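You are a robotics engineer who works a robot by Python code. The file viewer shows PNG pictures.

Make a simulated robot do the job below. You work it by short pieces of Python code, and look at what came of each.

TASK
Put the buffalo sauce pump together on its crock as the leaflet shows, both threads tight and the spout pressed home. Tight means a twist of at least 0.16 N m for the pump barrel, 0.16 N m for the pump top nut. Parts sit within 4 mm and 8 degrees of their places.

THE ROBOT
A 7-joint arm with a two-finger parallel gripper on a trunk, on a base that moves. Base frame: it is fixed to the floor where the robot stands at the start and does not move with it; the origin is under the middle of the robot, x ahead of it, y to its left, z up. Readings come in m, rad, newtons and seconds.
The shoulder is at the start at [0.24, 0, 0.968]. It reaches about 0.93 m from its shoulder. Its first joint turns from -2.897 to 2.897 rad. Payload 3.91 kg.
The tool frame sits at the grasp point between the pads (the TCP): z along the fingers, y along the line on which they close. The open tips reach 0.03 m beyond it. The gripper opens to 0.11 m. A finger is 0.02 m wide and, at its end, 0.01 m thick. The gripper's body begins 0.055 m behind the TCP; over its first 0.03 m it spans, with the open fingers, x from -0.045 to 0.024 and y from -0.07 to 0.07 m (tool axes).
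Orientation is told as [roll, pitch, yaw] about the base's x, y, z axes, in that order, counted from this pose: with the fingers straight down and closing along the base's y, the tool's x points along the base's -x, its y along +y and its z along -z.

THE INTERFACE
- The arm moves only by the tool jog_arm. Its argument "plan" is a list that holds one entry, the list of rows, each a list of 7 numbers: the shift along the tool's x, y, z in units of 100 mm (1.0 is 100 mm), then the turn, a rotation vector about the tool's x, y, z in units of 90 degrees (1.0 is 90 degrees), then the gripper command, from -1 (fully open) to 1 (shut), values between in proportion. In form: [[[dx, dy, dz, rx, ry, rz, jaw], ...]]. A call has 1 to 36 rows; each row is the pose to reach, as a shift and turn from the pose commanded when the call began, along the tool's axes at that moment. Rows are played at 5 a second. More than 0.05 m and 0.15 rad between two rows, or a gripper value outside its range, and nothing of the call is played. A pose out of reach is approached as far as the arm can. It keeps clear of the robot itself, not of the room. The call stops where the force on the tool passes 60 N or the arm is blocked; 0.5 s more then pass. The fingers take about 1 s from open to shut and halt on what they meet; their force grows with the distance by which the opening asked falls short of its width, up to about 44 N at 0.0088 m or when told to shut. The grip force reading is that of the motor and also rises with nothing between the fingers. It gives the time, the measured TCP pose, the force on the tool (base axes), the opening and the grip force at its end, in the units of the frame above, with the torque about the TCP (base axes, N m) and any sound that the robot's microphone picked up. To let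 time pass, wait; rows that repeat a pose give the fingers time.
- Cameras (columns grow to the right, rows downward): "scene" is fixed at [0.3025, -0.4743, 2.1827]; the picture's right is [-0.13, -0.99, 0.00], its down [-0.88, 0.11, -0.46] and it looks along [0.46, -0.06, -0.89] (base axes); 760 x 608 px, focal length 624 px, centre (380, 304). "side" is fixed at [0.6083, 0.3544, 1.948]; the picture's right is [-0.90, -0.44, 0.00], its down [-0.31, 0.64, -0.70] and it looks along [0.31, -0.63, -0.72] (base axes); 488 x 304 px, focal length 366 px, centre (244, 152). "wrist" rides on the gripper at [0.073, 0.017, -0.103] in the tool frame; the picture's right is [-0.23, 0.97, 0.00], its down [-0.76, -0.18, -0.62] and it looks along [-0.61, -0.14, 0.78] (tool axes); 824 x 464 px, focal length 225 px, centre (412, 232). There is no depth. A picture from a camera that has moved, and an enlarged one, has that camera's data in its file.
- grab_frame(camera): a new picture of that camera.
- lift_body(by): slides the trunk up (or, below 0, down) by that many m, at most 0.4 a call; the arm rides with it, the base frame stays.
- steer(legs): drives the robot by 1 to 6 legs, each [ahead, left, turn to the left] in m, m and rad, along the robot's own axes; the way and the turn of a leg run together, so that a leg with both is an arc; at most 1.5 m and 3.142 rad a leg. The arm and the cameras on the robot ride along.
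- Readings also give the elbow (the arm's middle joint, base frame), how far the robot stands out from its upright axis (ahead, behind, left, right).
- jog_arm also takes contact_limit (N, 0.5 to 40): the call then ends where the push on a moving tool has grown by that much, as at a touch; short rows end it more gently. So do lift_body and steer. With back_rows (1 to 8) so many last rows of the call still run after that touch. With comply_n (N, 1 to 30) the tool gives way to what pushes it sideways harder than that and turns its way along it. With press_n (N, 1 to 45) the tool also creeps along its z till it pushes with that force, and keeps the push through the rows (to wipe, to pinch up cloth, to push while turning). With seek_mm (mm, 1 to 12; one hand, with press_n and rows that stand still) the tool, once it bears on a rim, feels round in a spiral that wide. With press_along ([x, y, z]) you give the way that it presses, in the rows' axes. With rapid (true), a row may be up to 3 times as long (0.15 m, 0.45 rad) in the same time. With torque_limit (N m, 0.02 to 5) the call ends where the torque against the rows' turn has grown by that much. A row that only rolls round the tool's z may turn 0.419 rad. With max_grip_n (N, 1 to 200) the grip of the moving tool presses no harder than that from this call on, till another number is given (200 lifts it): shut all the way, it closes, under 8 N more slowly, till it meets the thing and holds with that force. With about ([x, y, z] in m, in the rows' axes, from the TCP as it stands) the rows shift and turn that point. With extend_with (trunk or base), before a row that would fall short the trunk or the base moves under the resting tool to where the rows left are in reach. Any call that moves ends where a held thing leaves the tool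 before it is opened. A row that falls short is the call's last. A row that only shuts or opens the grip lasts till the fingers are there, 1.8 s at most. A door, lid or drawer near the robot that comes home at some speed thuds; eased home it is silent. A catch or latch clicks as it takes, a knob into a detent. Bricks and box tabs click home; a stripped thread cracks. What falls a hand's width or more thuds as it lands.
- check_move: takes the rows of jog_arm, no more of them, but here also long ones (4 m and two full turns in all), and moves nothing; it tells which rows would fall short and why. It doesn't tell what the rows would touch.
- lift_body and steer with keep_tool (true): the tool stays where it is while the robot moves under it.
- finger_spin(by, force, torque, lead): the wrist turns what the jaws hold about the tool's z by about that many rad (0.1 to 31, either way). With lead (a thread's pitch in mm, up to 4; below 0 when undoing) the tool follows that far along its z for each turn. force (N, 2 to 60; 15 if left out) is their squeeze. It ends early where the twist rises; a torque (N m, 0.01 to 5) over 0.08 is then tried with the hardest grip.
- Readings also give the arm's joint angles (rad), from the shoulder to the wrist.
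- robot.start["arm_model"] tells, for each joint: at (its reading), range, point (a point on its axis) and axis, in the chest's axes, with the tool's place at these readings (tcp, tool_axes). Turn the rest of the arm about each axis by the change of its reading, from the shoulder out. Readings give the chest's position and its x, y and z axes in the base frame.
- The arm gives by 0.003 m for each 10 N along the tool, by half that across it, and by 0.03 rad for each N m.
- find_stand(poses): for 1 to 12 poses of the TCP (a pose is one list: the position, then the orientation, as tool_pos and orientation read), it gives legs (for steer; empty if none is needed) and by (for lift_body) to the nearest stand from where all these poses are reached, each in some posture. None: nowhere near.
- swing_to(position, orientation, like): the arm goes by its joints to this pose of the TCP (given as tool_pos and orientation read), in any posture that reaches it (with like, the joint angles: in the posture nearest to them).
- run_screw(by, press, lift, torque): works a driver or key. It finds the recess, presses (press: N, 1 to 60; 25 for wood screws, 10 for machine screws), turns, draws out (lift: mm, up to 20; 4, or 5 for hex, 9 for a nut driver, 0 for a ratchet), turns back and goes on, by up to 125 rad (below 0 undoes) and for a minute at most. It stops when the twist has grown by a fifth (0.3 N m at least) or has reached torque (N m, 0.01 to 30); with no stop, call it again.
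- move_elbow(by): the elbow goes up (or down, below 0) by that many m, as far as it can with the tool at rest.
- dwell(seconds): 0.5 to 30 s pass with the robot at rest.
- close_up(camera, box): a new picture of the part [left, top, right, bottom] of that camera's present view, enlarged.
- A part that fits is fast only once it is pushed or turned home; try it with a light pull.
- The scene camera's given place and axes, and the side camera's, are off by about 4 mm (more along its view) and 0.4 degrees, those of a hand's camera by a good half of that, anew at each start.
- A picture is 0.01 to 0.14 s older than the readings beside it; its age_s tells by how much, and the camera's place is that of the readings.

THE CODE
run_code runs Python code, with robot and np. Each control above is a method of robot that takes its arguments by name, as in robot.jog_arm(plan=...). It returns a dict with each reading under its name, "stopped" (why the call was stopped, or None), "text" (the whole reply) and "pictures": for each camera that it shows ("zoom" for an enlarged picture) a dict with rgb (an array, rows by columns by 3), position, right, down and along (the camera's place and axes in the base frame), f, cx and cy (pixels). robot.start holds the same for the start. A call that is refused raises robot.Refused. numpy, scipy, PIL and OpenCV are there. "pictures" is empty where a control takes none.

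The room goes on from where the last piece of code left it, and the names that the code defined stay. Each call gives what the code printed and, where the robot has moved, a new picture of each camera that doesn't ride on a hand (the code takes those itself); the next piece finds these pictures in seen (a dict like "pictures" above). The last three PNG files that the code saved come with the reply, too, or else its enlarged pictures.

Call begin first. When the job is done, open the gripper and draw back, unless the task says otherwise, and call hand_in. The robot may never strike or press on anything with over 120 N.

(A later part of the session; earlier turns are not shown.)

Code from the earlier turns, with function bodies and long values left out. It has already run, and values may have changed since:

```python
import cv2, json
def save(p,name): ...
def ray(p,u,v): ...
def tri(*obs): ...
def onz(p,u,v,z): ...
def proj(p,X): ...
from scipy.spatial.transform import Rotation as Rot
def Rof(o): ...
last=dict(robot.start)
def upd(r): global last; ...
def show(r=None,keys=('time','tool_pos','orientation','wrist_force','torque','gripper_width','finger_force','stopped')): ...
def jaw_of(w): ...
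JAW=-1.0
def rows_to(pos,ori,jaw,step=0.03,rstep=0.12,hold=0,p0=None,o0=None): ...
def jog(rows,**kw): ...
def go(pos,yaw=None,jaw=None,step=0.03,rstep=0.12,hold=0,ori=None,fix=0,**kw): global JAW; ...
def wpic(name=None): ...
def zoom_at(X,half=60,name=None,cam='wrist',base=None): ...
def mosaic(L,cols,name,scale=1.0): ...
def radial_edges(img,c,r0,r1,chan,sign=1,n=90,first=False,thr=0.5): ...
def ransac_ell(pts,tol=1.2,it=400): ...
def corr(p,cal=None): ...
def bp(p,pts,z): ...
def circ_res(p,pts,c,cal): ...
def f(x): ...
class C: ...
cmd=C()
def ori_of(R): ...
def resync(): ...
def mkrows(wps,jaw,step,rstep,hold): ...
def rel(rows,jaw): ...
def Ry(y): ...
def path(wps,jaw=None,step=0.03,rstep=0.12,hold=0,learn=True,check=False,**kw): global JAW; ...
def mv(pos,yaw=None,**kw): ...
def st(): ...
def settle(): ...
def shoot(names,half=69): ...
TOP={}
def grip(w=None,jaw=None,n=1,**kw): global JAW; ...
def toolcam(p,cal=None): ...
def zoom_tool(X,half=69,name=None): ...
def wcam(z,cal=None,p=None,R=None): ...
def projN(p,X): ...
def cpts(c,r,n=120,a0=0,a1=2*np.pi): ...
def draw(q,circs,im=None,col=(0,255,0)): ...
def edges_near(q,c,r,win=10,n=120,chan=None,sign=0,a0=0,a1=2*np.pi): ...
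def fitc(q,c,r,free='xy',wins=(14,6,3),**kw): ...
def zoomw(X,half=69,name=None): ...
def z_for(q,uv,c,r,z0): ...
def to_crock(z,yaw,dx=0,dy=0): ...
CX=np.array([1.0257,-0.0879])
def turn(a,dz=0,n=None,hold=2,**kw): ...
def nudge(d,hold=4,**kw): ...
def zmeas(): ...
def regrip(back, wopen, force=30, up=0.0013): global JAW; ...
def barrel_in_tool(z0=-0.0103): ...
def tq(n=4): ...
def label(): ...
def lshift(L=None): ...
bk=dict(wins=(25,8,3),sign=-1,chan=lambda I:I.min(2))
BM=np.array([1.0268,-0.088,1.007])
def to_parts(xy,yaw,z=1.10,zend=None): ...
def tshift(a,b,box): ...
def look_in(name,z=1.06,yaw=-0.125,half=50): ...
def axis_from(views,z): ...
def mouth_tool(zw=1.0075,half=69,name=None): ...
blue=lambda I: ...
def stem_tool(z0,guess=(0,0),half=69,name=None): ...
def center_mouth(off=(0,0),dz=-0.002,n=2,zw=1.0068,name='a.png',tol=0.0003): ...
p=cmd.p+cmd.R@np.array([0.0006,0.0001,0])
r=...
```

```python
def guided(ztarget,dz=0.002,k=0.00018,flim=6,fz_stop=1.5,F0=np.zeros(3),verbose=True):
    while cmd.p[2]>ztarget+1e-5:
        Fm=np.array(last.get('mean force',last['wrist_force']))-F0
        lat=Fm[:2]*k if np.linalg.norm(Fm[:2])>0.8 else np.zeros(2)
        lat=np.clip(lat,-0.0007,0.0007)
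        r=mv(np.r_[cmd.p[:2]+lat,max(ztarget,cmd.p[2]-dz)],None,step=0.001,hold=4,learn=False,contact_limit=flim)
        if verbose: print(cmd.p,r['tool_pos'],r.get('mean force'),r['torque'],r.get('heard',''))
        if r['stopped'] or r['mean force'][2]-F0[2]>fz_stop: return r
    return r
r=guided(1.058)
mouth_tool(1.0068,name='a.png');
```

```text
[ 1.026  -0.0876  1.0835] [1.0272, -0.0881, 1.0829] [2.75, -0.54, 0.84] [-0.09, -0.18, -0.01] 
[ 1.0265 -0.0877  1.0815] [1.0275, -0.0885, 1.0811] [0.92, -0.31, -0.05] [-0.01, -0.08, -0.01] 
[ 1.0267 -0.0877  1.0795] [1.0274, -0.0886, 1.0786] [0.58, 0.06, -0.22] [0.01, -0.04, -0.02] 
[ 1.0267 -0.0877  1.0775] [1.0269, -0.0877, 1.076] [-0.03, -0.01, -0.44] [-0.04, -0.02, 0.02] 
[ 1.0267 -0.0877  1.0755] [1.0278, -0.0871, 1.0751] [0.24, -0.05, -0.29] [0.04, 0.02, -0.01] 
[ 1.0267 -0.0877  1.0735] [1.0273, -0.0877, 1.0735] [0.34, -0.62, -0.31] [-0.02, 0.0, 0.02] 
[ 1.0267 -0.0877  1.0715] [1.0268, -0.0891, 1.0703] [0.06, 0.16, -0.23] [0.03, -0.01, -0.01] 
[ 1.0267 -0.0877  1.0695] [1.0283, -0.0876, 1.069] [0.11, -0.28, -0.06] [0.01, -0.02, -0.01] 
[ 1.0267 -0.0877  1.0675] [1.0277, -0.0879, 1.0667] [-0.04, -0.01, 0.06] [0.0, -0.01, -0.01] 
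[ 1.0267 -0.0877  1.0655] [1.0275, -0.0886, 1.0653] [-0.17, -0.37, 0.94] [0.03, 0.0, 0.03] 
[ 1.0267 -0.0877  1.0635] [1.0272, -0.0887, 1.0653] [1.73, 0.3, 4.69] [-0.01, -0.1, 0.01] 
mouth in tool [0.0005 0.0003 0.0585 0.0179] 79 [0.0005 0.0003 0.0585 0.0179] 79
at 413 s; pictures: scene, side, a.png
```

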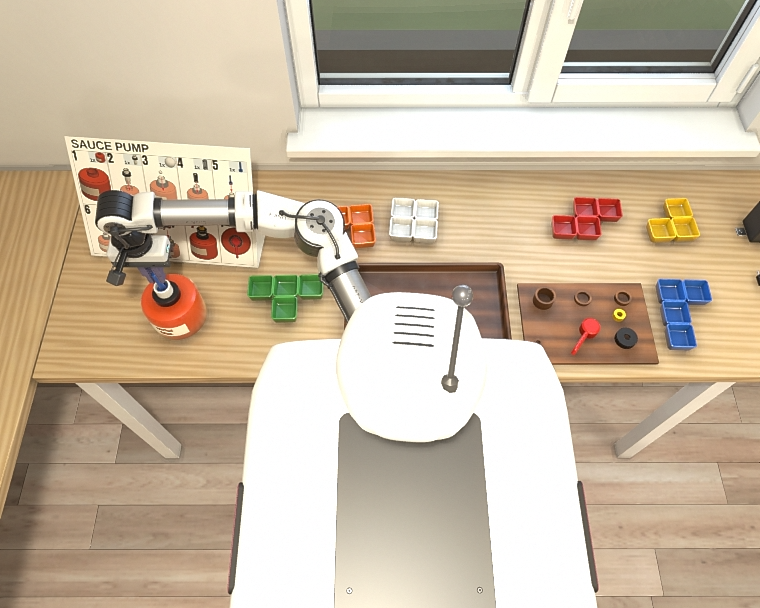

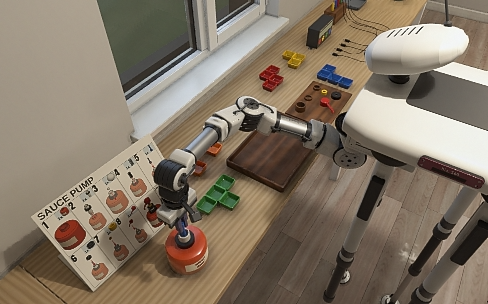

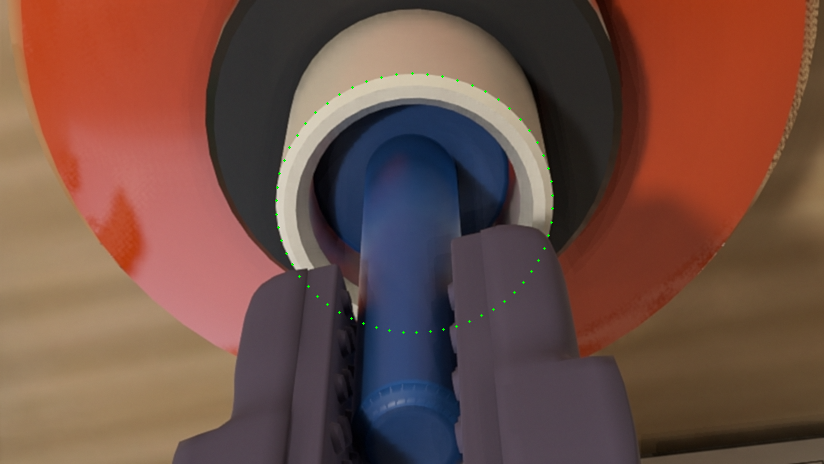

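```python
mv([*cmd.p[:2],1.0655],-0.125,hold=3,learn=False);st()
grip(0.03,n=4);st()
mv([*cmd.p[:2],1.105],-0.125,step=0.01,jaw=jaw_of(0.06),hold=2)
ST=[];vis=[]
for yw in (-0.125,-1.7):
    mv([*BM[:2],1.105],yw,hold=3);st()
    x=stem_tool(0.0475,half=69);xm,xm2=mouth_tool(1.0068)
    q=zoomw([*BM[:2],1.03],69);ST.append(q);t=toolcam(q)
    vis.append(draw(t,[(x,x[3]),(xm,xm[3])]))
mosaic(vis,2,'a.png')
s1=zoom_at(np.r_[BM[:2],1.025],28,cam='side');s2=zoom_at(np.r_[BM[:2],1.025],40,cam='scene')
mosaic([s2,cv2.resize(s1['rgb'],None,fx=2,fy=2)],2,'b.png')
```

```text
t 413.5 pos [1.0271, -0.0877, 1.0648] ori [0.008, 0.006, -0.126] cmd [ 1.0267 -0.0877  1.0655] F [0.6, -0.7, 2.8] T [-0.08, -0.08, 0.0] w 0.0105 g 17.3 [('mean force', [1.02, -0.19, 2.67])]
t 414.9 pos [1.0274, -0.0886, 1.064] ori [0.008, 0.006, -0.126] cmd [ 1.0267 -0.0877  1.0655] F [0.4, 0.1, 0.4] T [0.01, -0.02, -0.03] w 0.0297 g 0.1 [('mean force', [0.26, -0.12, 0.83])]
t 417.1 pos [1.0266, -0.0875, 1.1054] ori [-0.002, 0.002, -0.124] cmd [ 1.0267 -0.0878  1.1051] F [0.3, 0.8, 1.3] T [-0.02, 0.02, 0.0] w 0.0593 g 0.0 [('mean force', [0.14, 0.48, -0.15])]
stem in tool [-0.0002  0.0002  0.0475  0.006 ] 108
mouth in tool [-0.0004  0.0005  0.099   0.0179] 104 [-0.0002  0.0005  0.0986  0.0179] 104
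t 420.6 pos [1.0267, -0.0877, 1.1058] ori [-0.007, 0.002, -1.705] cmd [ 1.0268 -0.0879  1.1052] F [-0.5, -0.6, -0.7] T [-0.01, 0.0, -0.03] w 0.0593 g 0.2 [('mean force', [-0.33, -0.26, 0.18])]
stem in tool [-0.0005 -0.0009  0.0475  0.006 ] 120
mouth in tool [-0.0004  0.      0.0994  0.0179] 101 [-0.0003  0.0001  0.099   0.0179] 103
at 421 s; pictures: scene, side, a.png, b.png
```

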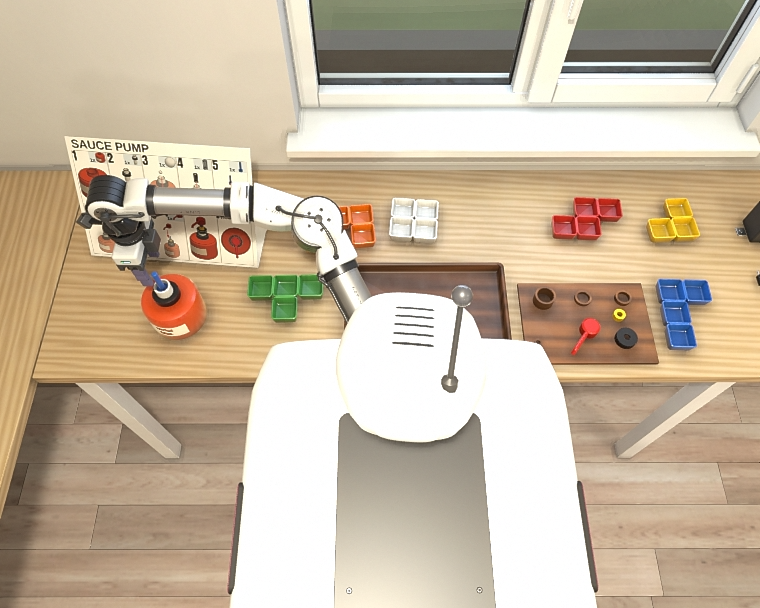

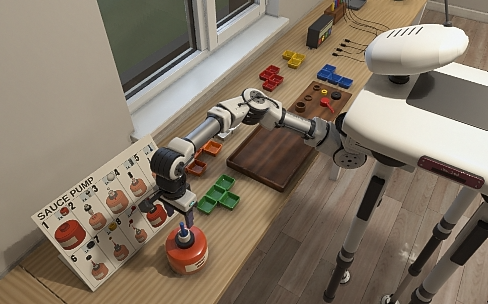

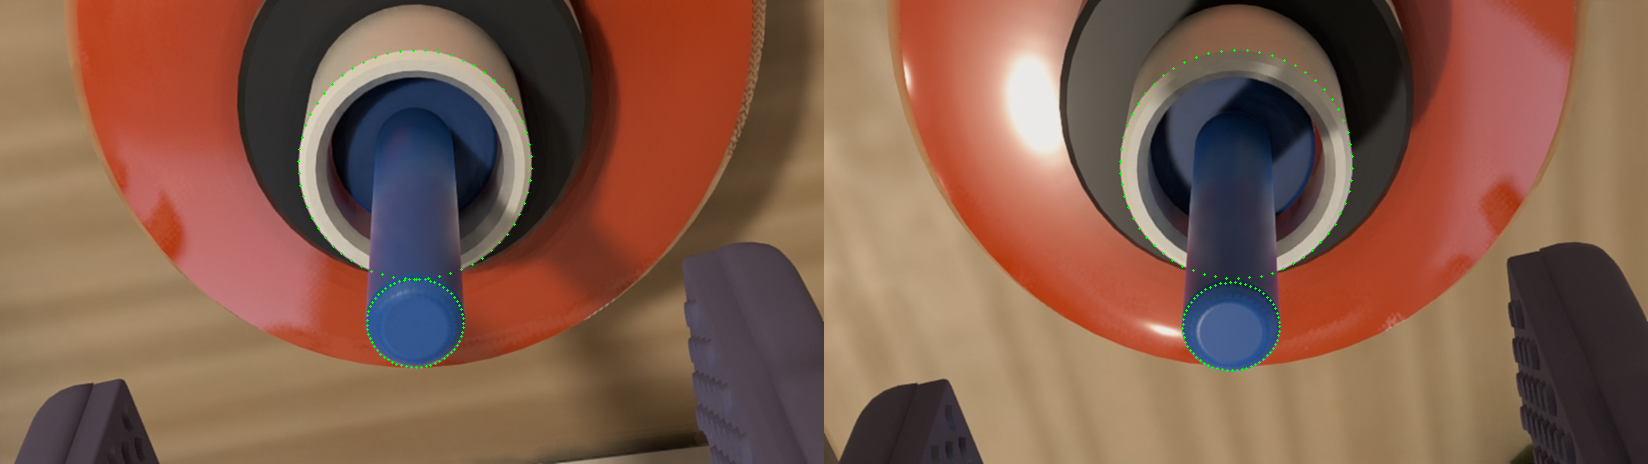

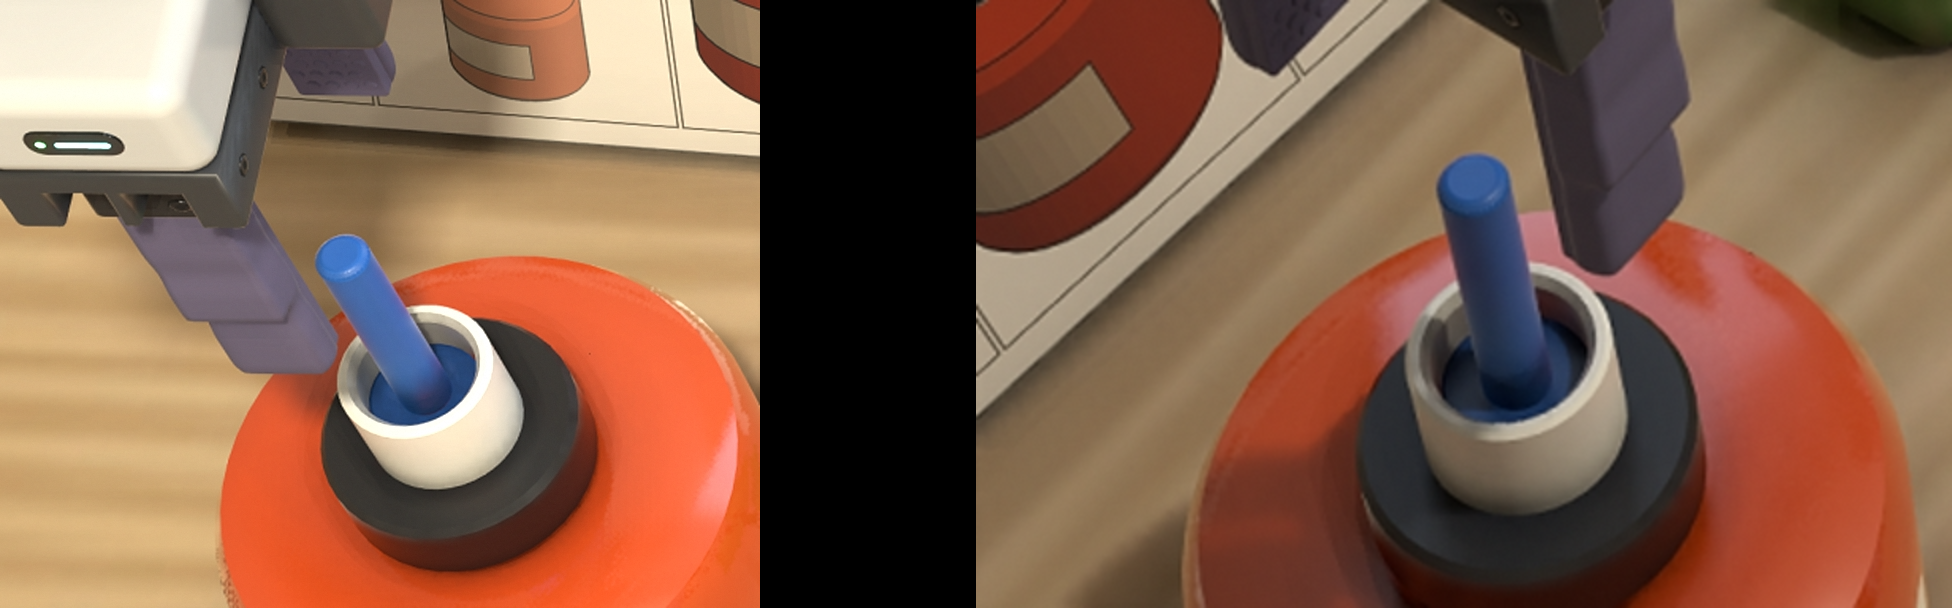

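```python
mv([*BM[:2],1.135],-0.6,jaw=jaw_of(0.066))
r=to_parts(TOP['nut'],-1.9,z=1.135,zend=1.04);st();print(r['joint angles'])
NV=[]
for yw in (-1.695,-3.25):
    r=mv([0.8296,-1.1083,0.95],yw,hold=3,check=True,step=0.02);st();print(r['joint angles'],r['elbow'])
    NV.append(zoomw([0.8296,-1.1083,0.878],69))
mosaic(NV,2,'a.png')
```

```text
every row is in reach
t 430.2 pos [0.828, -1.1082, 1.0388] ori [0.0, -0.003, -1.899] cmd [ 0.8293 -1.1083  1.0398] F [0.6, 0.0, 0.1] T [-0.02, -0.03, 0.0] w 0.0658 g 0.1 []
[1.887, 1.766, -1.403, 1.408, -1.403, 1.765, -1.81]
every row is in reach
t 431.8 pos [0.8281, -1.1096, 0.949] ori [-0.002, -0.003, -1.693] cmd [ 0.8294 -1.1085  0.9498] F [0.4, 0.4, -1.1] T [-0.01, 0.04, 0.03] w 0.0658 g 0.0 [('mean force', [0.05, -0.41, -0.19])]
[1.909, 1.646, -1.496, 1.482, -1.504, 1.653, -1.988] [0.5381, -0.8921, 1.1199]
every row is in reach
t 435.1 pos [0.8292, -1.107, 0.9496] ori [-0.004, -0.002, 3.03] cmd [ 0.8295 -1.1081  0.9499] F [-0.4, -0.1, 0.0] T [-0.01, 0.0, 0.01] w 0.0658 g 0.1 [('mean force', [-0.14, 0.03, 0.25])]
[1.913, 1.686, -1.536, 1.485, -1.456, 1.618, -0.433] [0.5382, -0.8903, 1.1358]
at 435 s; pictures: scene, side, a.png
```

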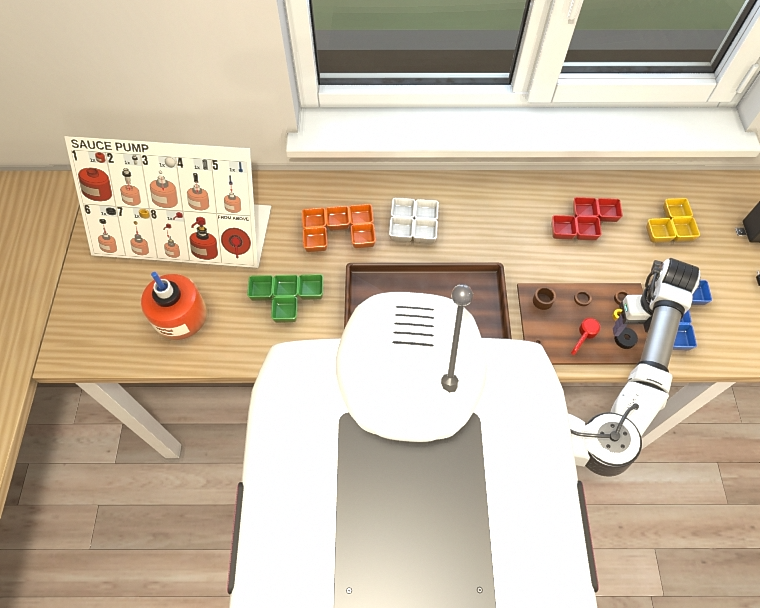

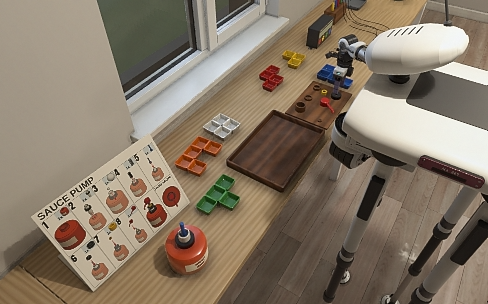

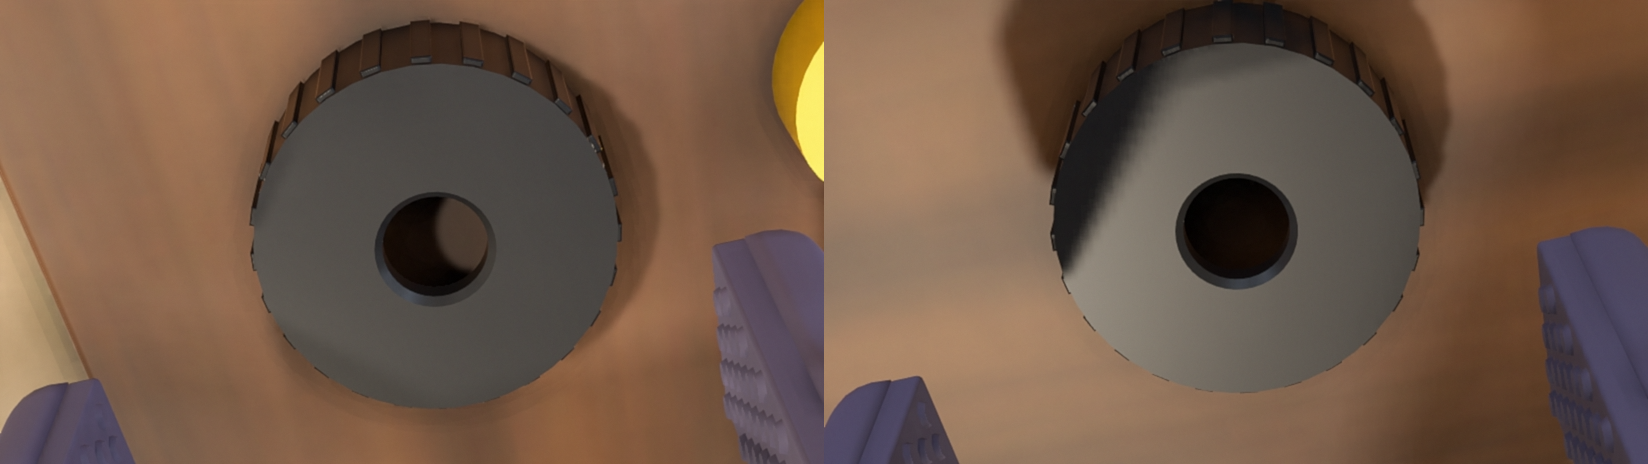

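```python
c,e=tri((NV[0],435.5,249),(NV[1],1236.5-824,231));print(c,e)
for q in NV:
    x,E,n=fitc(q,c,0.0245,'xyr',wins=(15,6,3));print(x,n)
    xh,E,n=fitc(q,c,0.008,'xyr',wins=(6,3,2));print(xh,n)
print('foot',z_for(NV[0],(445,23),c,x[3],0.87))
print(np.linalg.norm(bp(NV[0],np.array([[384,244],[488,244]],float),c[2]-0.001)[:,:2]-c[:2],axis=1))
nut=c.copy()
```

```text
[ 0.8323 -1.1089  0.8841] [0.0001, 0.0001]
[ 0.8324 -1.1091  0.8841  0.0244] 103
[ 0.8323 -1.1091  0.8841  0.0082] 120
[ 0.832  -1.1089  0.8841  0.0243] 102
[ 0.832  -1.1089  0.8841  0.0081] 120
foot 0.8668605061934374
[0.0069 0.0072]
at 435 s; pictures: none, as the robot has not moved
```

```python
def nut_tool(z0,guess=(0,0),name=None,free='xy'):
    q=zoom_tool([0,0,z0+0.002],80);t=toolcam(q)
    x,E,n=fitc(t,[*guess,z0],0.0244,'xyz',wins=(20,8,3))
    xh,E,nh=fitc(t,x,0.00815,'xy',wins=(6,3,2))
    print('nut in tool',x,n,'hole',xh,nh)
    if name: mosaic([draw(t,[(x,x[3]),(xh,xh[3])])],1,name)
    return (x+xh)/2
mv([*nut[:2],0.93],-3.1,hold=1)
r=mv([*nut[:2],0.905],-3.1,step=0.004,contact_limit=3,hold=3);st()
x=nut_tool(0.021,name='a.png')
mv(cmd.p+cmd.R@np.r_[x[:2],0]+[0,0,-0.002],None,hold=3,learn=False);x=nut_tool(0.019,name='a.png');st()
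mv(cmd.p+cmd.R@np.r_[x[:2]*0.6,0]+[0,0,-0.0015],None,hold=3,learn=False,contact_limit=3);x=nut_tool(0.018,name='a.png');st()
```

```text
t 438.3 pos [0.8316, -1.1079, 0.903] ori [-0.005, -0.001, -3.102] cmd [ 0.8322 -1.1087  0.9047] F [-0.3, 0.4, 0.2] T [0.02, -0.01, -0.03] w 0.0658 g 0.0 [('mean force', [0.17, 0.39, -0.23])]
nut in tool [-0.0016 -0.0008  0.0189  0.0244] 83 hole [-0.0018 -0.0009  0.0189  0.0081] 108
nut in tool [-0.     -0.0006  0.0174  0.0244] 82 hole [-0.0002 -0.0007  0.0174  0.0081] 107
t 439.2 pos [0.8302, -1.1088, 0.9028] ori [-0.005, -0.001, -3.102] cmd [ 0.8305 -1.1079  0.9027] F [0.4, -0.3, 0.2] T [-0.02, 0.0, -0.01] w 0.0658 g 0.1 [('mean force', [0.01, -0.06, 0.19])]
nut in tool [-0.0002 -0.0005  0.0165  0.0244] 79 hole [-0.0003 -0.0007  0.0165  0.0081] 107
t 440.2 pos [0.8308, -1.1087, 0.9024] ori [-0.005, -0.001, -3.102] cmd [ 0.8304 -1.1075  0.9012] F [0.4, -0.3, -0.3] T [-0.01, -0.01, 0.01] w 0.0658 g 0.1 [('mean force', [-0.28, 0.06, 0.2])]
at 440 s; pictures: scene, side, a.png
```

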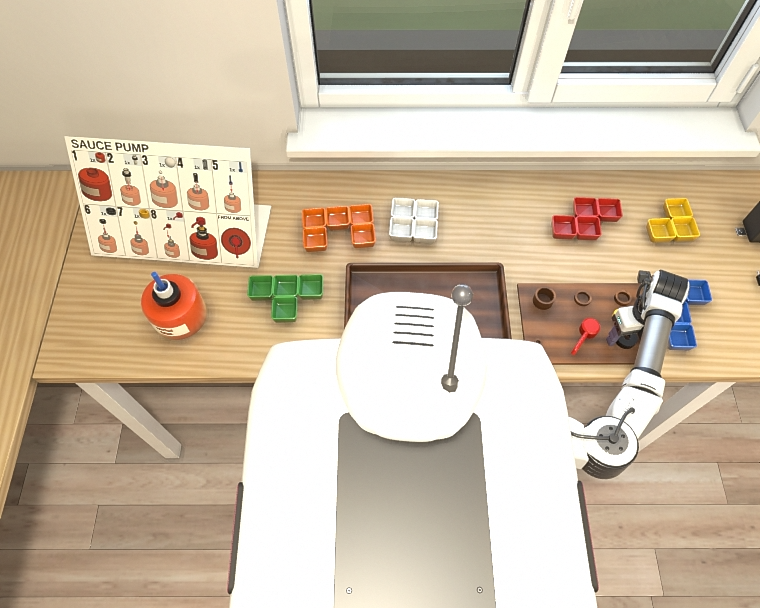

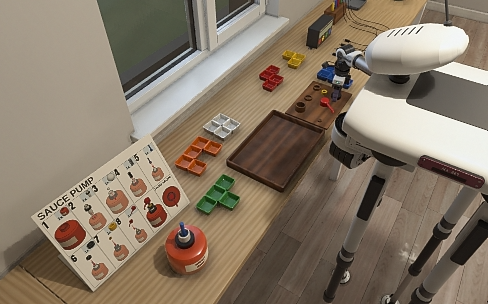

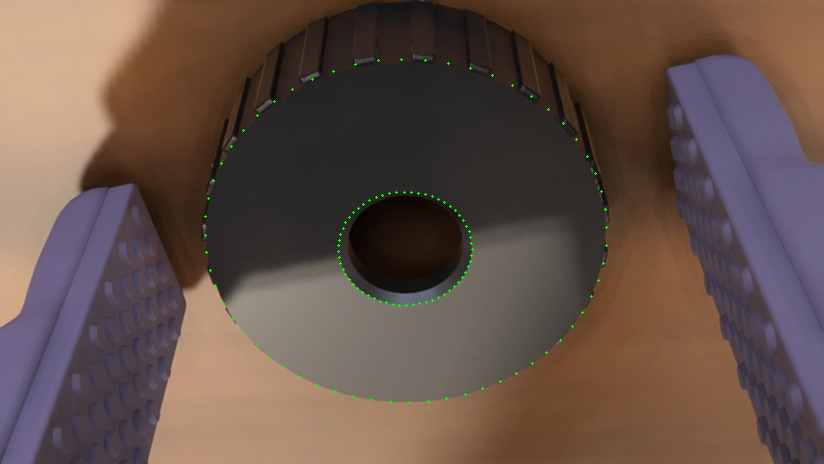

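```python
grip(0.055,n=2)
r=grip(jaw=1,n=4,max_grip_n=28);st()
p=cmd.p.copy()
r=mv([*p[:2],0.925],-3.1,step=0.005,hold=2);st()
xn=nut_tool(0.0165,name='a.png')
mv([0.88,-1.06,1.10],-2.4,step=0.02)
mv([0.93,-1.0,1.135],-2.0,step=0.02)
r=to_crock(1.135,-0.125);st()
r=mv([*BM[:2],1.12],0.9,hold=3);st();print(r['joint angles'])
xn=nut_tool(0.0165,name='a.png')
zoom_tool([0,0,0.05],100,'b.png')
s1=zoom_at(np.r_[BM[:2],1.06],32,cam='side');s2=zoom_at(np.r_[BM[:2],1.06],45,cam='scene')
mosaic([s2,cv2.resize(s1['rgb'],None,fx=2,fy=2)],2,'c.png')
```

```text
t 443.0 pos [0.8308, -1.1087, 0.9024] ori [-0.005, -0.001, -3.102] cmd [ 0.8304 -1.1075  0.9012] F [0.0, 0.5, 0.5] T [-0.01, -0.01, 0.02] w 0.0461 g 25.4 [('mean force', [0.2, 0.22, 0.16])]
t 444.5 pos [0.8312, -1.1056, 0.9255] ori [-0.005, -0.001, -3.102] cmd [ 0.8306 -1.1072  0.9251] F [0.6, 0.1, -0.2] T [0.02, 0.02, 0.01] w 0.0461 g 25.6 [('mean force', [0.33, -0.01, 0.07])]
nut in tool [-0.0008 -0.0004  0.017   0.0244] 88 hole [-0.0008 -0.0004  0.017   0.0081] 85
every row is in reach
t 455.6 pos [1.0248, -0.0883, 1.1341] ori [0.004, -0.005, -0.129] cmd [ 1.026  -0.0877  1.1349] F [-0.2, 0.8, -0.1] T [0.05, 0.0, 0.01] w 0.0461 g 25.1 [('mean force', [0.09, 1.2, -0.27])]
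t 458.0 pos [1.0265, -0.0861, 1.1185] ori [-0.001, 0.003, 0.901] cmd [ 1.0267 -0.0877  1.1198] F [0.4, 0.4, 0.1] T [0.02, -0.03, 0.02] w 0.0461 g 25.4 [('mean force', [0.1, 0.04, -0.05])]
[-0.403, 1.915, -1.405, 1.192, -1.3, 1.847, -2.501]
nut in tool [ 0.0004 -0.0001  0.0157  0.0244] 77 hole [ 0.0001 -0.0002  0.0157  0.0081] 96
at 458 s; pictures: scene, side, a.png, b.png, c.png
```

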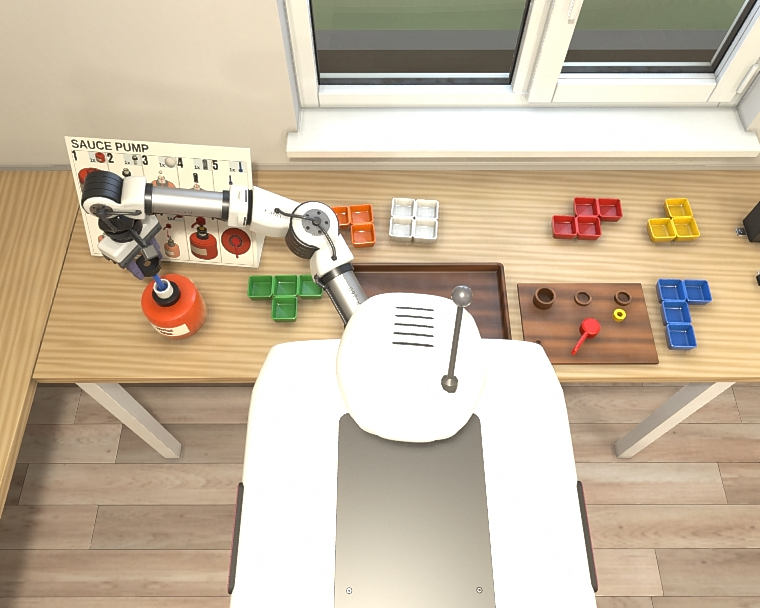

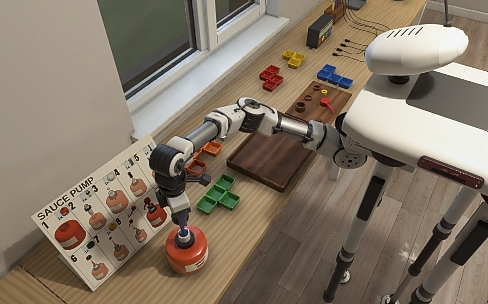

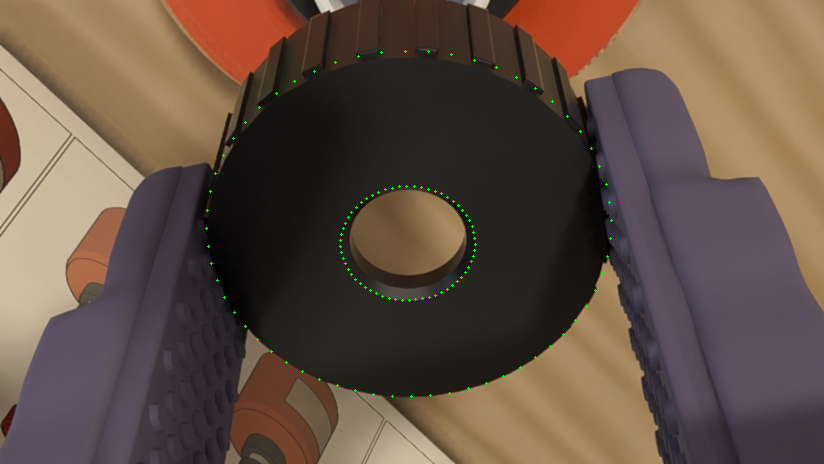

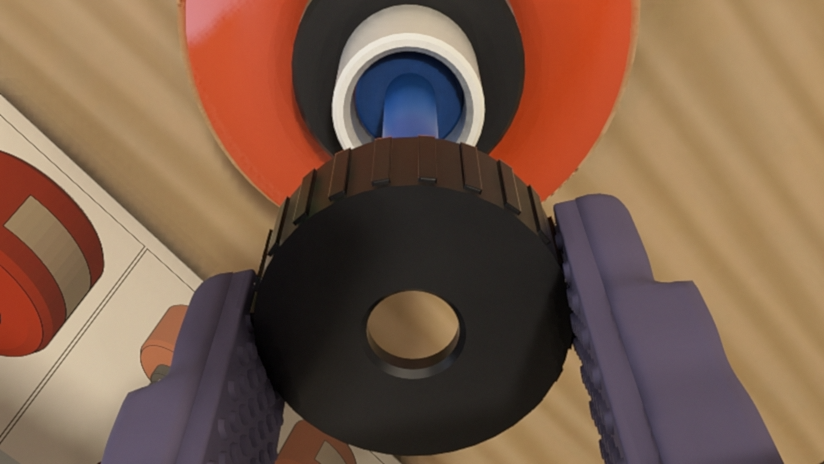

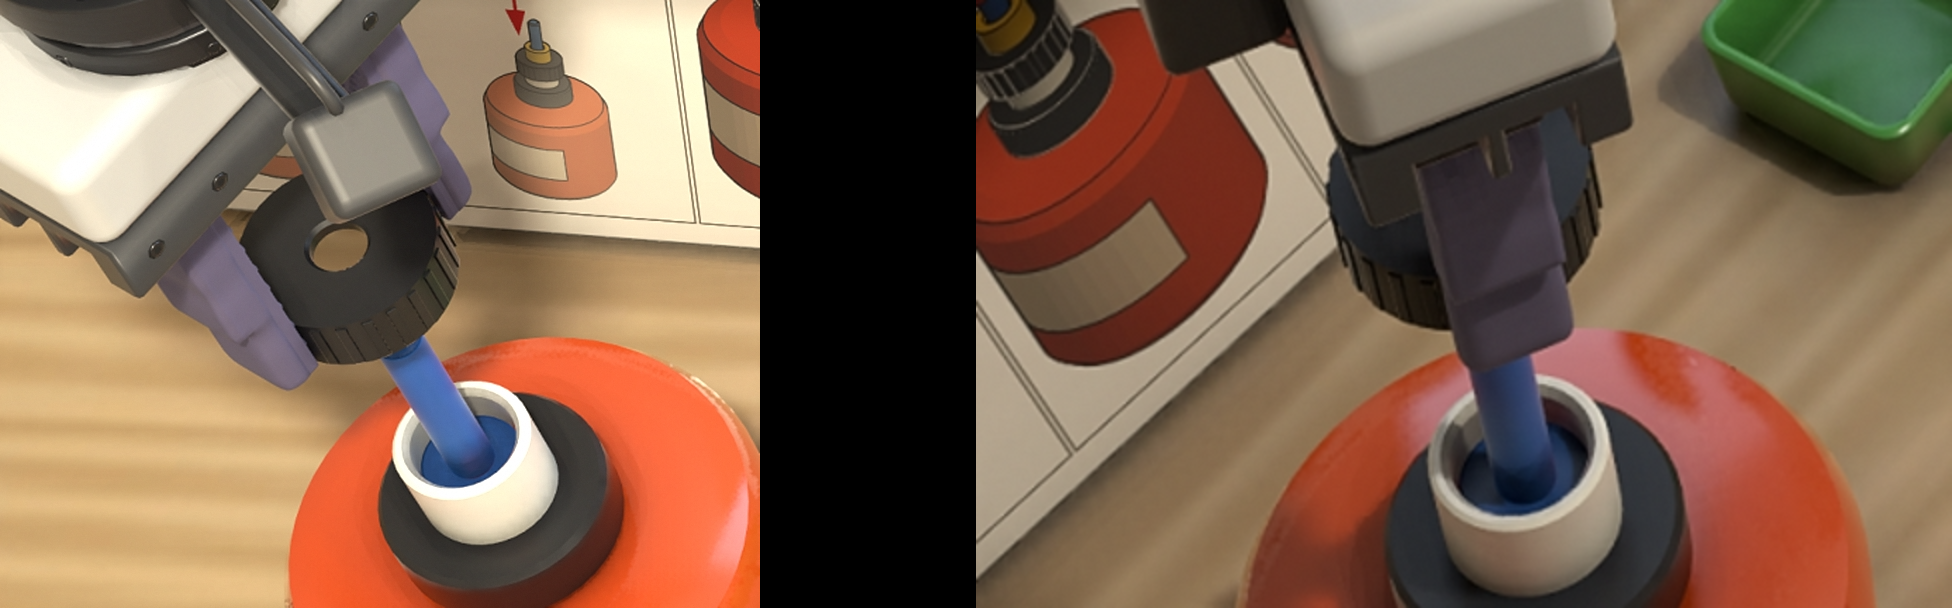

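```python
def mouth_tool(zw=1.0068,half=69,name=None,arc=None):
    z0=last['tool_pos'][2]-zw
    q=zoom_tool([0,0,z0-0.005],half);t=toolcam(q)
    kw=dict(bk)
    if arc: kw.update(a0=-arc+0.2,a1=arc+0.2)
    x,E,n=fitc(t,[0,0,z0],0.0179,'xyz',**kw)
    x2,E,n2=fitc(t,[0,0,z0],0.0179,'xy',**kw)
    print('mouth in tool',x,n,x2,n2)
    if name: mosaic([draw(t,[(x2,x[3])])],1,name)
    return x,x2
mv([*BM[:2],1.108],0.9,step=0.004,hold=2,learn=False)
x,x2=mouth_tool(name='a.png',arc=1.5)
want=np.array([-0.0005,-0.0003])-(cmd.R.T@np.array([-0.0005,-0.0001,0]))[:2]
e=x2[:2]-want;print(want,e)
mv(cmd.p+cmd.R@np.r_[e,0]+[0,0,-0.006],None,step=0.002,hold=2,learn=False)
x,x2=mouth_tool(name='a.png',arc=1.3);e=x2[:2]-want;print(e)
p=cmd.p+cmd.R@np.r_[e*0.6,0]
r=mv([*p[:2],1.083],None,step=0.002,hold=3,learn=False,contact_limit=2.5);st()
zoom_tool([0,0,0.02],60,'b.png');
```

```text
mouth in tool [-0.001  -0.0002  0.1009  0.0179] 111 [-0.0009 -0.0001  0.1005  0.0179] 112
[-0.0009 -0.0006] [-0.      0.0005]
mouth in tool [-0.0005 -0.0002  0.0944  0.0179] 112 [-0.0006 -0.0002  0.0945  0.0179] 113
[0.0003 0.0004]
t 463.2 pos [1.0253, -0.0862, 1.081] ori [0.0, 0.003, 0.898] cmd [ 1.0261 -0.0877  1.083 ] F [0.2, 0.5, 0.3] T [0.02, -0.03, 0.02] w 0.0461 g 25.3 [('mean force', [0.11, -0.09, -0.02])]
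at 463 s; pictures: scene, side, a.png, b.png
```

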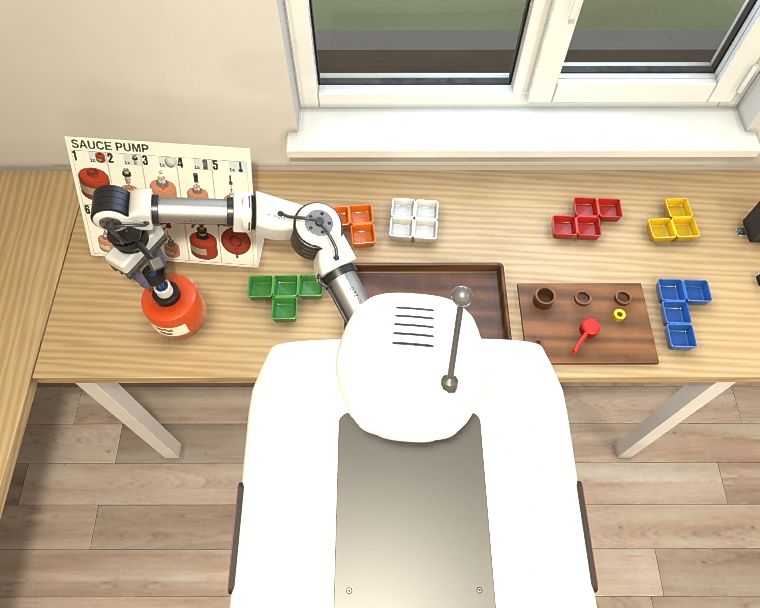

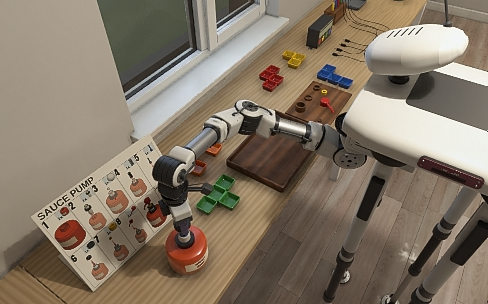

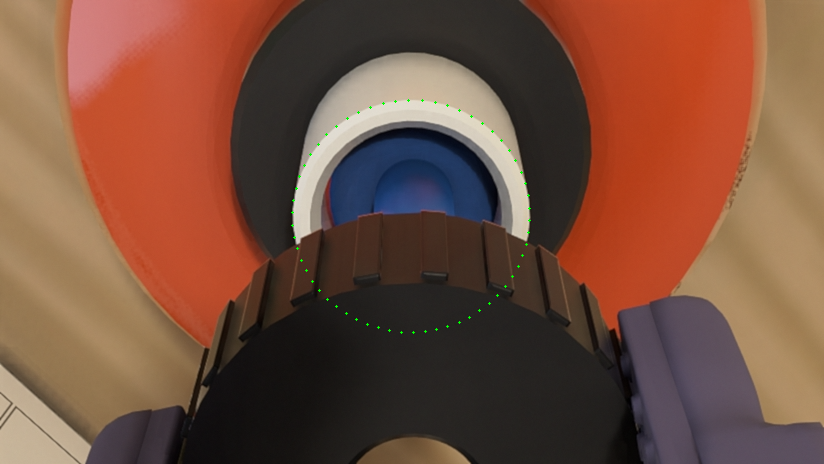

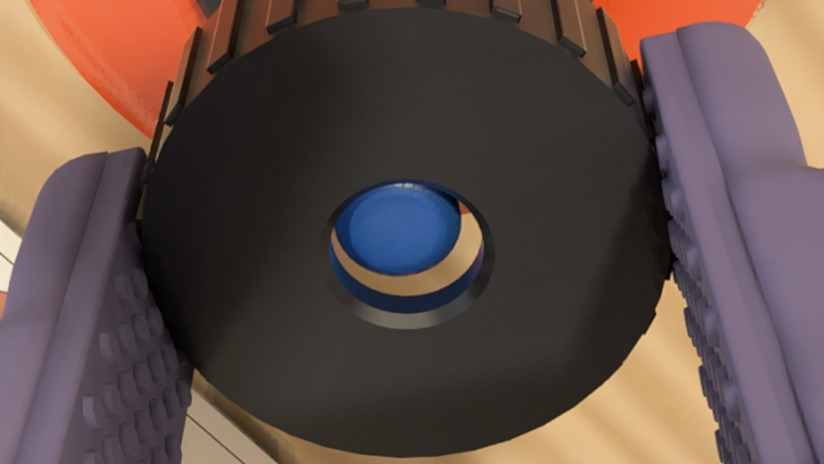

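```python
p=cmd.p+cmd.R@np.array([0,-0.0005,0])
r=path([([*p[:2],1.081],None),([*p[:2],1.068],None)],step=0.001,hold=4,learn=False,contact_limit=2.5);st()
zoom_tool([0,0,0.02],60,'a.png')
if not r['stopped']:
    r=mv([*p[:2],1.046],None,step=0.002,hold=4,learn=False,contact_limit=2.5);st()
    zoom_tool([0,0,0.02],90,'b.png')
```

```text
t 467.4 pos [1.0241, -0.0886, 1.0654] ori [0.0, 0.003, 0.898] cmd [ 1.0265 -0.088   1.068 ] F [1.4, -0.6, -0.1] T [0.02, 0.01, -0.01] w 0.0461 g 25.4 [('mean force', [-0.03, 0.15, 0.07])]
t 470.6 pos [1.0261, -0.0874, 1.0446] ori [0.0, 0.003, 0.898] cmd [ 1.0265 -0.088   1.046 ] F [0.3, 0.2, -0.3] T [0.01, 0.03, -0.02] w 0.0461 g 25.4 [('mean force', [0.04, -0.16, -0.07])]
at 471 s; pictures: scene, side, a.png, b.png
```

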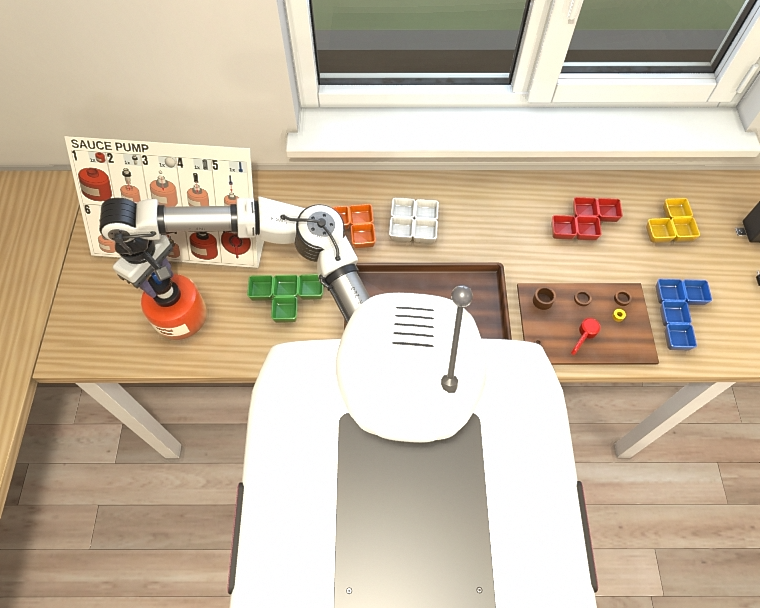

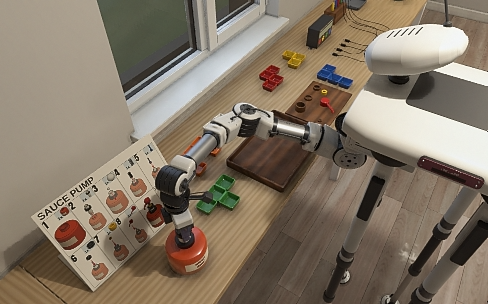

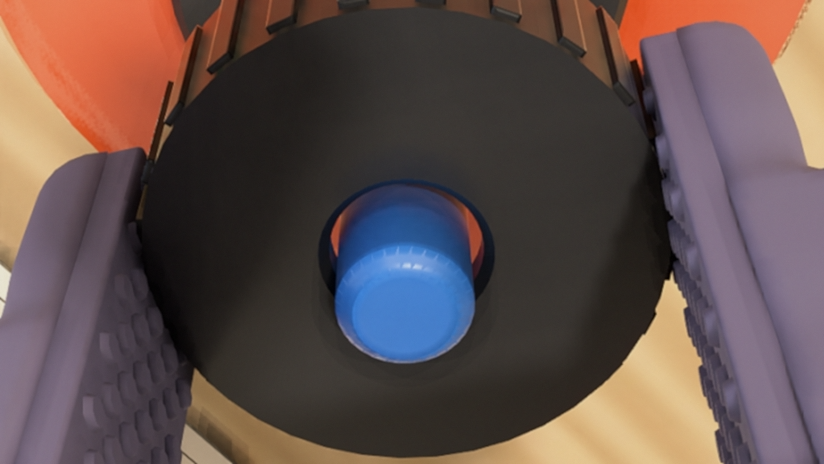

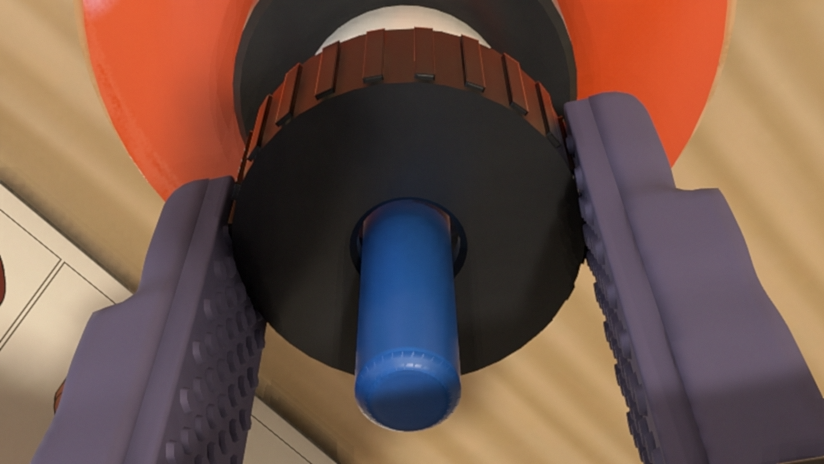

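```python
q=zoom_tool([0,0,0.055],69);t=toolcam(q);z0=last['tool_pos'][2]-0.982
x,E,n=fitc(t,[0,0,z0],0.0179,'xy',wins=(15,6,3),sign=-1,chan=lambda I:I.min(2),a0=-0.5,a1=0.9);print(x,n)
x2,E,n=fitc(t,[0,0,z0+0.001],0.030,'xyz',wins=(15,6,3),sign=1,chan=lambda I:I[...,0],a0=-1.3,a1=1.7);print(x2,n)
mosaic([draw(t,[(x,x[3]),(x2,x2[3])])],1,'a.png')
r=mv([*cmd.p[:2],1.028],None,step=0.001,hold=0,learn=False,contact_limit=4);st()
r=upd(robot.dwell(seconds=1));st()
nut_tool(0.0165,name='b.png');
```

```text
[-0.0009 -0.0008  0.0626  0.0179] 120
[-0.0006 -0.0007  0.0641  0.03  ] 79
STOP: stopped in row 8: the force on the tool changed by as much as was asked; the commanded pose now lies on the row's line, as far along as the tool got
t 472.7 pos [1.0268, -0.0874, 1.0376] ori [-0.002, 0.001, 0.898] cmd [ 1.0268 -0.0874  1.0376] F [1.2, 1.5, 0.7] T [0.04, -0.08, -0.04] w 0.0457 g 25.1 []
t 473.7 pos [1.0267, -0.0875, 1.0377] ori [-0.002, 0.001, 0.898] cmd [ 1.0268 -0.0874  1.0376] F [2.3, 3.6, 1.1] T [-0.05, -0.13, -0.03] w 0.0457 g 25.2 [('mean force', [3.04, 3.03, 0.69])]
nut in tool [-0.0011 -0.0004  0.0171  0.0244] 88 hole [-0.001  -0.0004  0.0171  0.0081] 99
at 474 s; pictures: scene, side, a.png, b.png
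```

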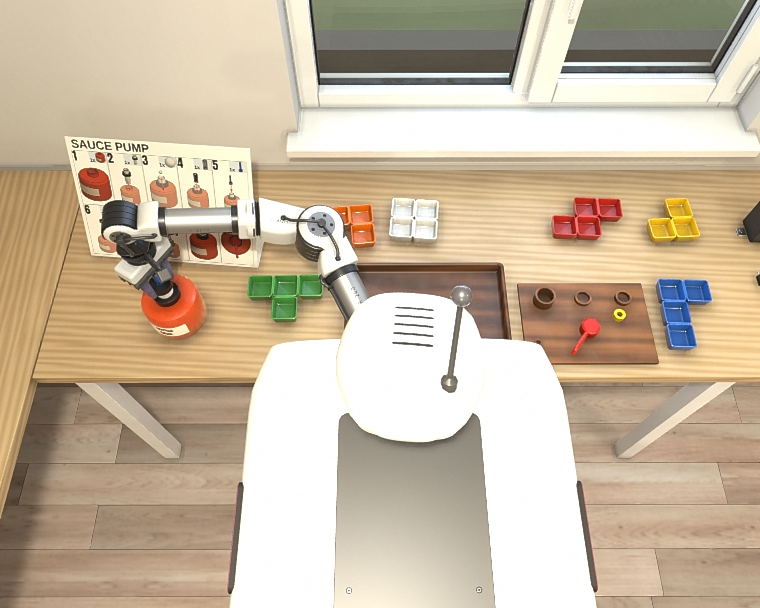

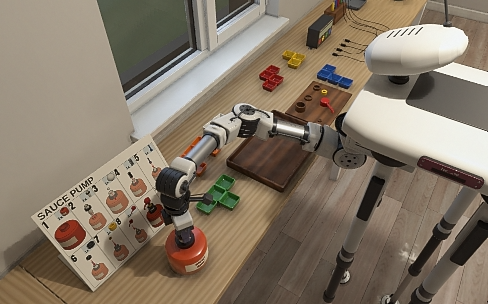

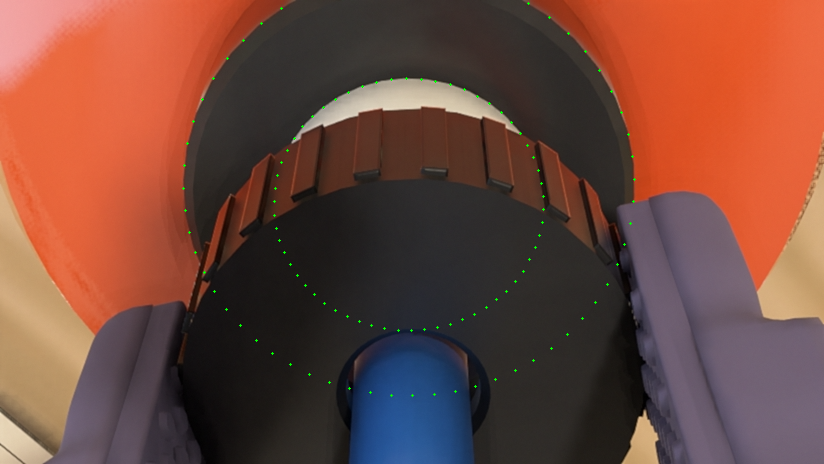

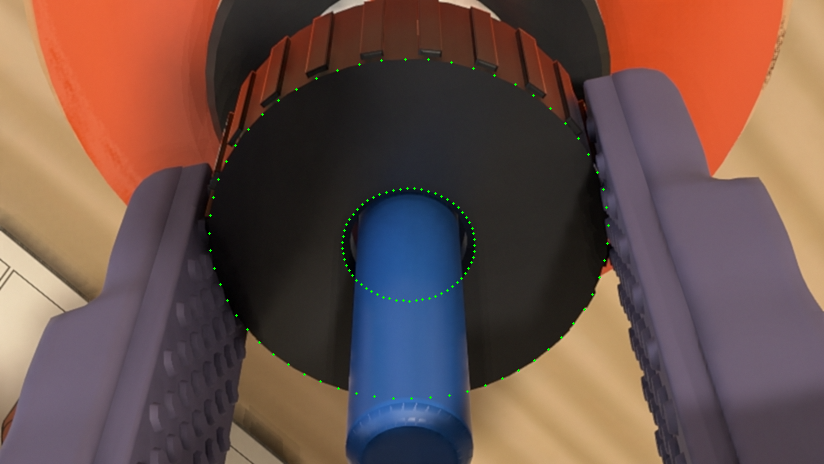

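```python
def turnc(a,c=(0,0),n=None,hold=2,lat=(0,0),**kw):
    n=n or int(np.ceil(abs(a)/0.12));c=np.r_[c,0];L=cmd.R.T@np.r_[lat,0];rows=[]
    for i in range(1,n+1):
        ai=a*i/n;s=c-Rot.from_rotvec([0,0,ai]).apply(c)+L*min(1,3*i/n)
        rows.append([float(s[0]*10),float(s[1]*10),0,0,0,ai/(np.pi/2),JAW])
    rows+=[rows[-1]]*hold
    r=jog(rows,**kw)
    if r['stopped']: print('STOP',r['stopped']);resync()
    else: cmd.p=cmd.p+cmd.R@s;cmd.R=cmd.R@Rot.from_rotvec([0,0,a]).as_matrix()
    return r
def latfix(k=0.00012):
    Fm=np.array(last.get('mean force',last['wrist_force']))[:2]
    return np.clip(Fm*k,-0.0006,0.0006) if np.linalg.norm(Fm)>1 else np.zeros(2)
cmd.R=Ry(0.9);cn=(-0.0007,-0.0002)
r=turnc(0,n=5,lat=latfix(),press_n=5);st()
for i in range(6):
    r=turnc(0.85,cn,n=12,lat=latfix(),press_n=5,torque_limit=0.1);st()
    if r['stopped']:break
print(lshift());nut_tool(0.0165,name='a.png')
zoom_at(np.r_[CX,0.96],45,'b.png',cam='side');
```

```text
t 475.3 pos [1.0267, -0.0875, 1.0376] ori [-0.004, 0.002, 0.898] cmd [ 1.0272 -0.087   1.0376] F [4.2, 3.2, 5.3] T [-0.06, -0.15, -0.03] w 0.0457 g 24.9 [('mean force', [3.88, 3.73, 4.37])]
t 478.4 pos [1.027, -0.0878, 1.0372] ori [-0.006, 0.0, 0.053] cmd [ 1.0275 -0.086   1.0376] F [1.2, -3.7, 4.4] T [-0.04, 0.11, 0.01] w 0.0457 g 25.0 [('mean force', [1.96, -2.03, 4.63])]
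t 481.7 pos [1.0268, -0.0886, 1.0372] ori [-0.006, 0.0, -0.797] cmd [ 1.0281 -0.0858  1.0376] F [-1.0, -5.5, 5.9] T [-0.01, 0.09, 0.06] w 0.0457 g 24.6 [('mean force', [-0.98, -5.09, 4.54])]
t 484.7 pos [1.0263, -0.0889, 1.0368] ori [-0.006, -0.002, -1.645] cmd [ 1.0286 -0.0863  1.0376] F [-2.5, -2.1, 4.7] T [-0.08, 0.0, 0.03] w 0.0457 g 25.7 [('mean force', [-3.08, -5.2, 4.56])]
t 487.7 pos [1.0249, -0.0888, 1.0359] ori [-0.006, -0.006, -2.496] cmd [ 1.0287 -0.0873  1.0376] F [-3.0, 0.2, 5.2] T [0.08, -0.01, 0.03] w 0.0457 g 25.3 [('mean force', [-3.54, 0.21, 4.47])]
t 490.7 pos [1.0247, -0.0883, 1.0355] ori [-0.004, -0.007, 2.938] cmd [ 1.0282 -0.0879  1.0376] F [-2.7, 1.5, 5.0] T [0.2, -0.04, 0.07] w 0.0457 g 25.4 [('mean force', [-2.9, 1.56, 3.85])]
t 493.7 pos [1.0254, -0.0876, 1.0352] ori [-0.005, -0.003, 2.091] cmd [ 1.0274 -0.0881  1.0376] F [1.2, 4.3, 6.0] T [0.09, -0.02, 0.06] w 0.0457 g 24.8 [('mean force', [0.71, 4.73, 5.19])]
(0, 1, 0.99)
nut in tool [0.001  0.0001 0.015  0.0244] 85 hole [ 0.0002 -0.0002  0.015   0.0081] 97
at 494 s; pictures: scene, side, a.png, b.png
```

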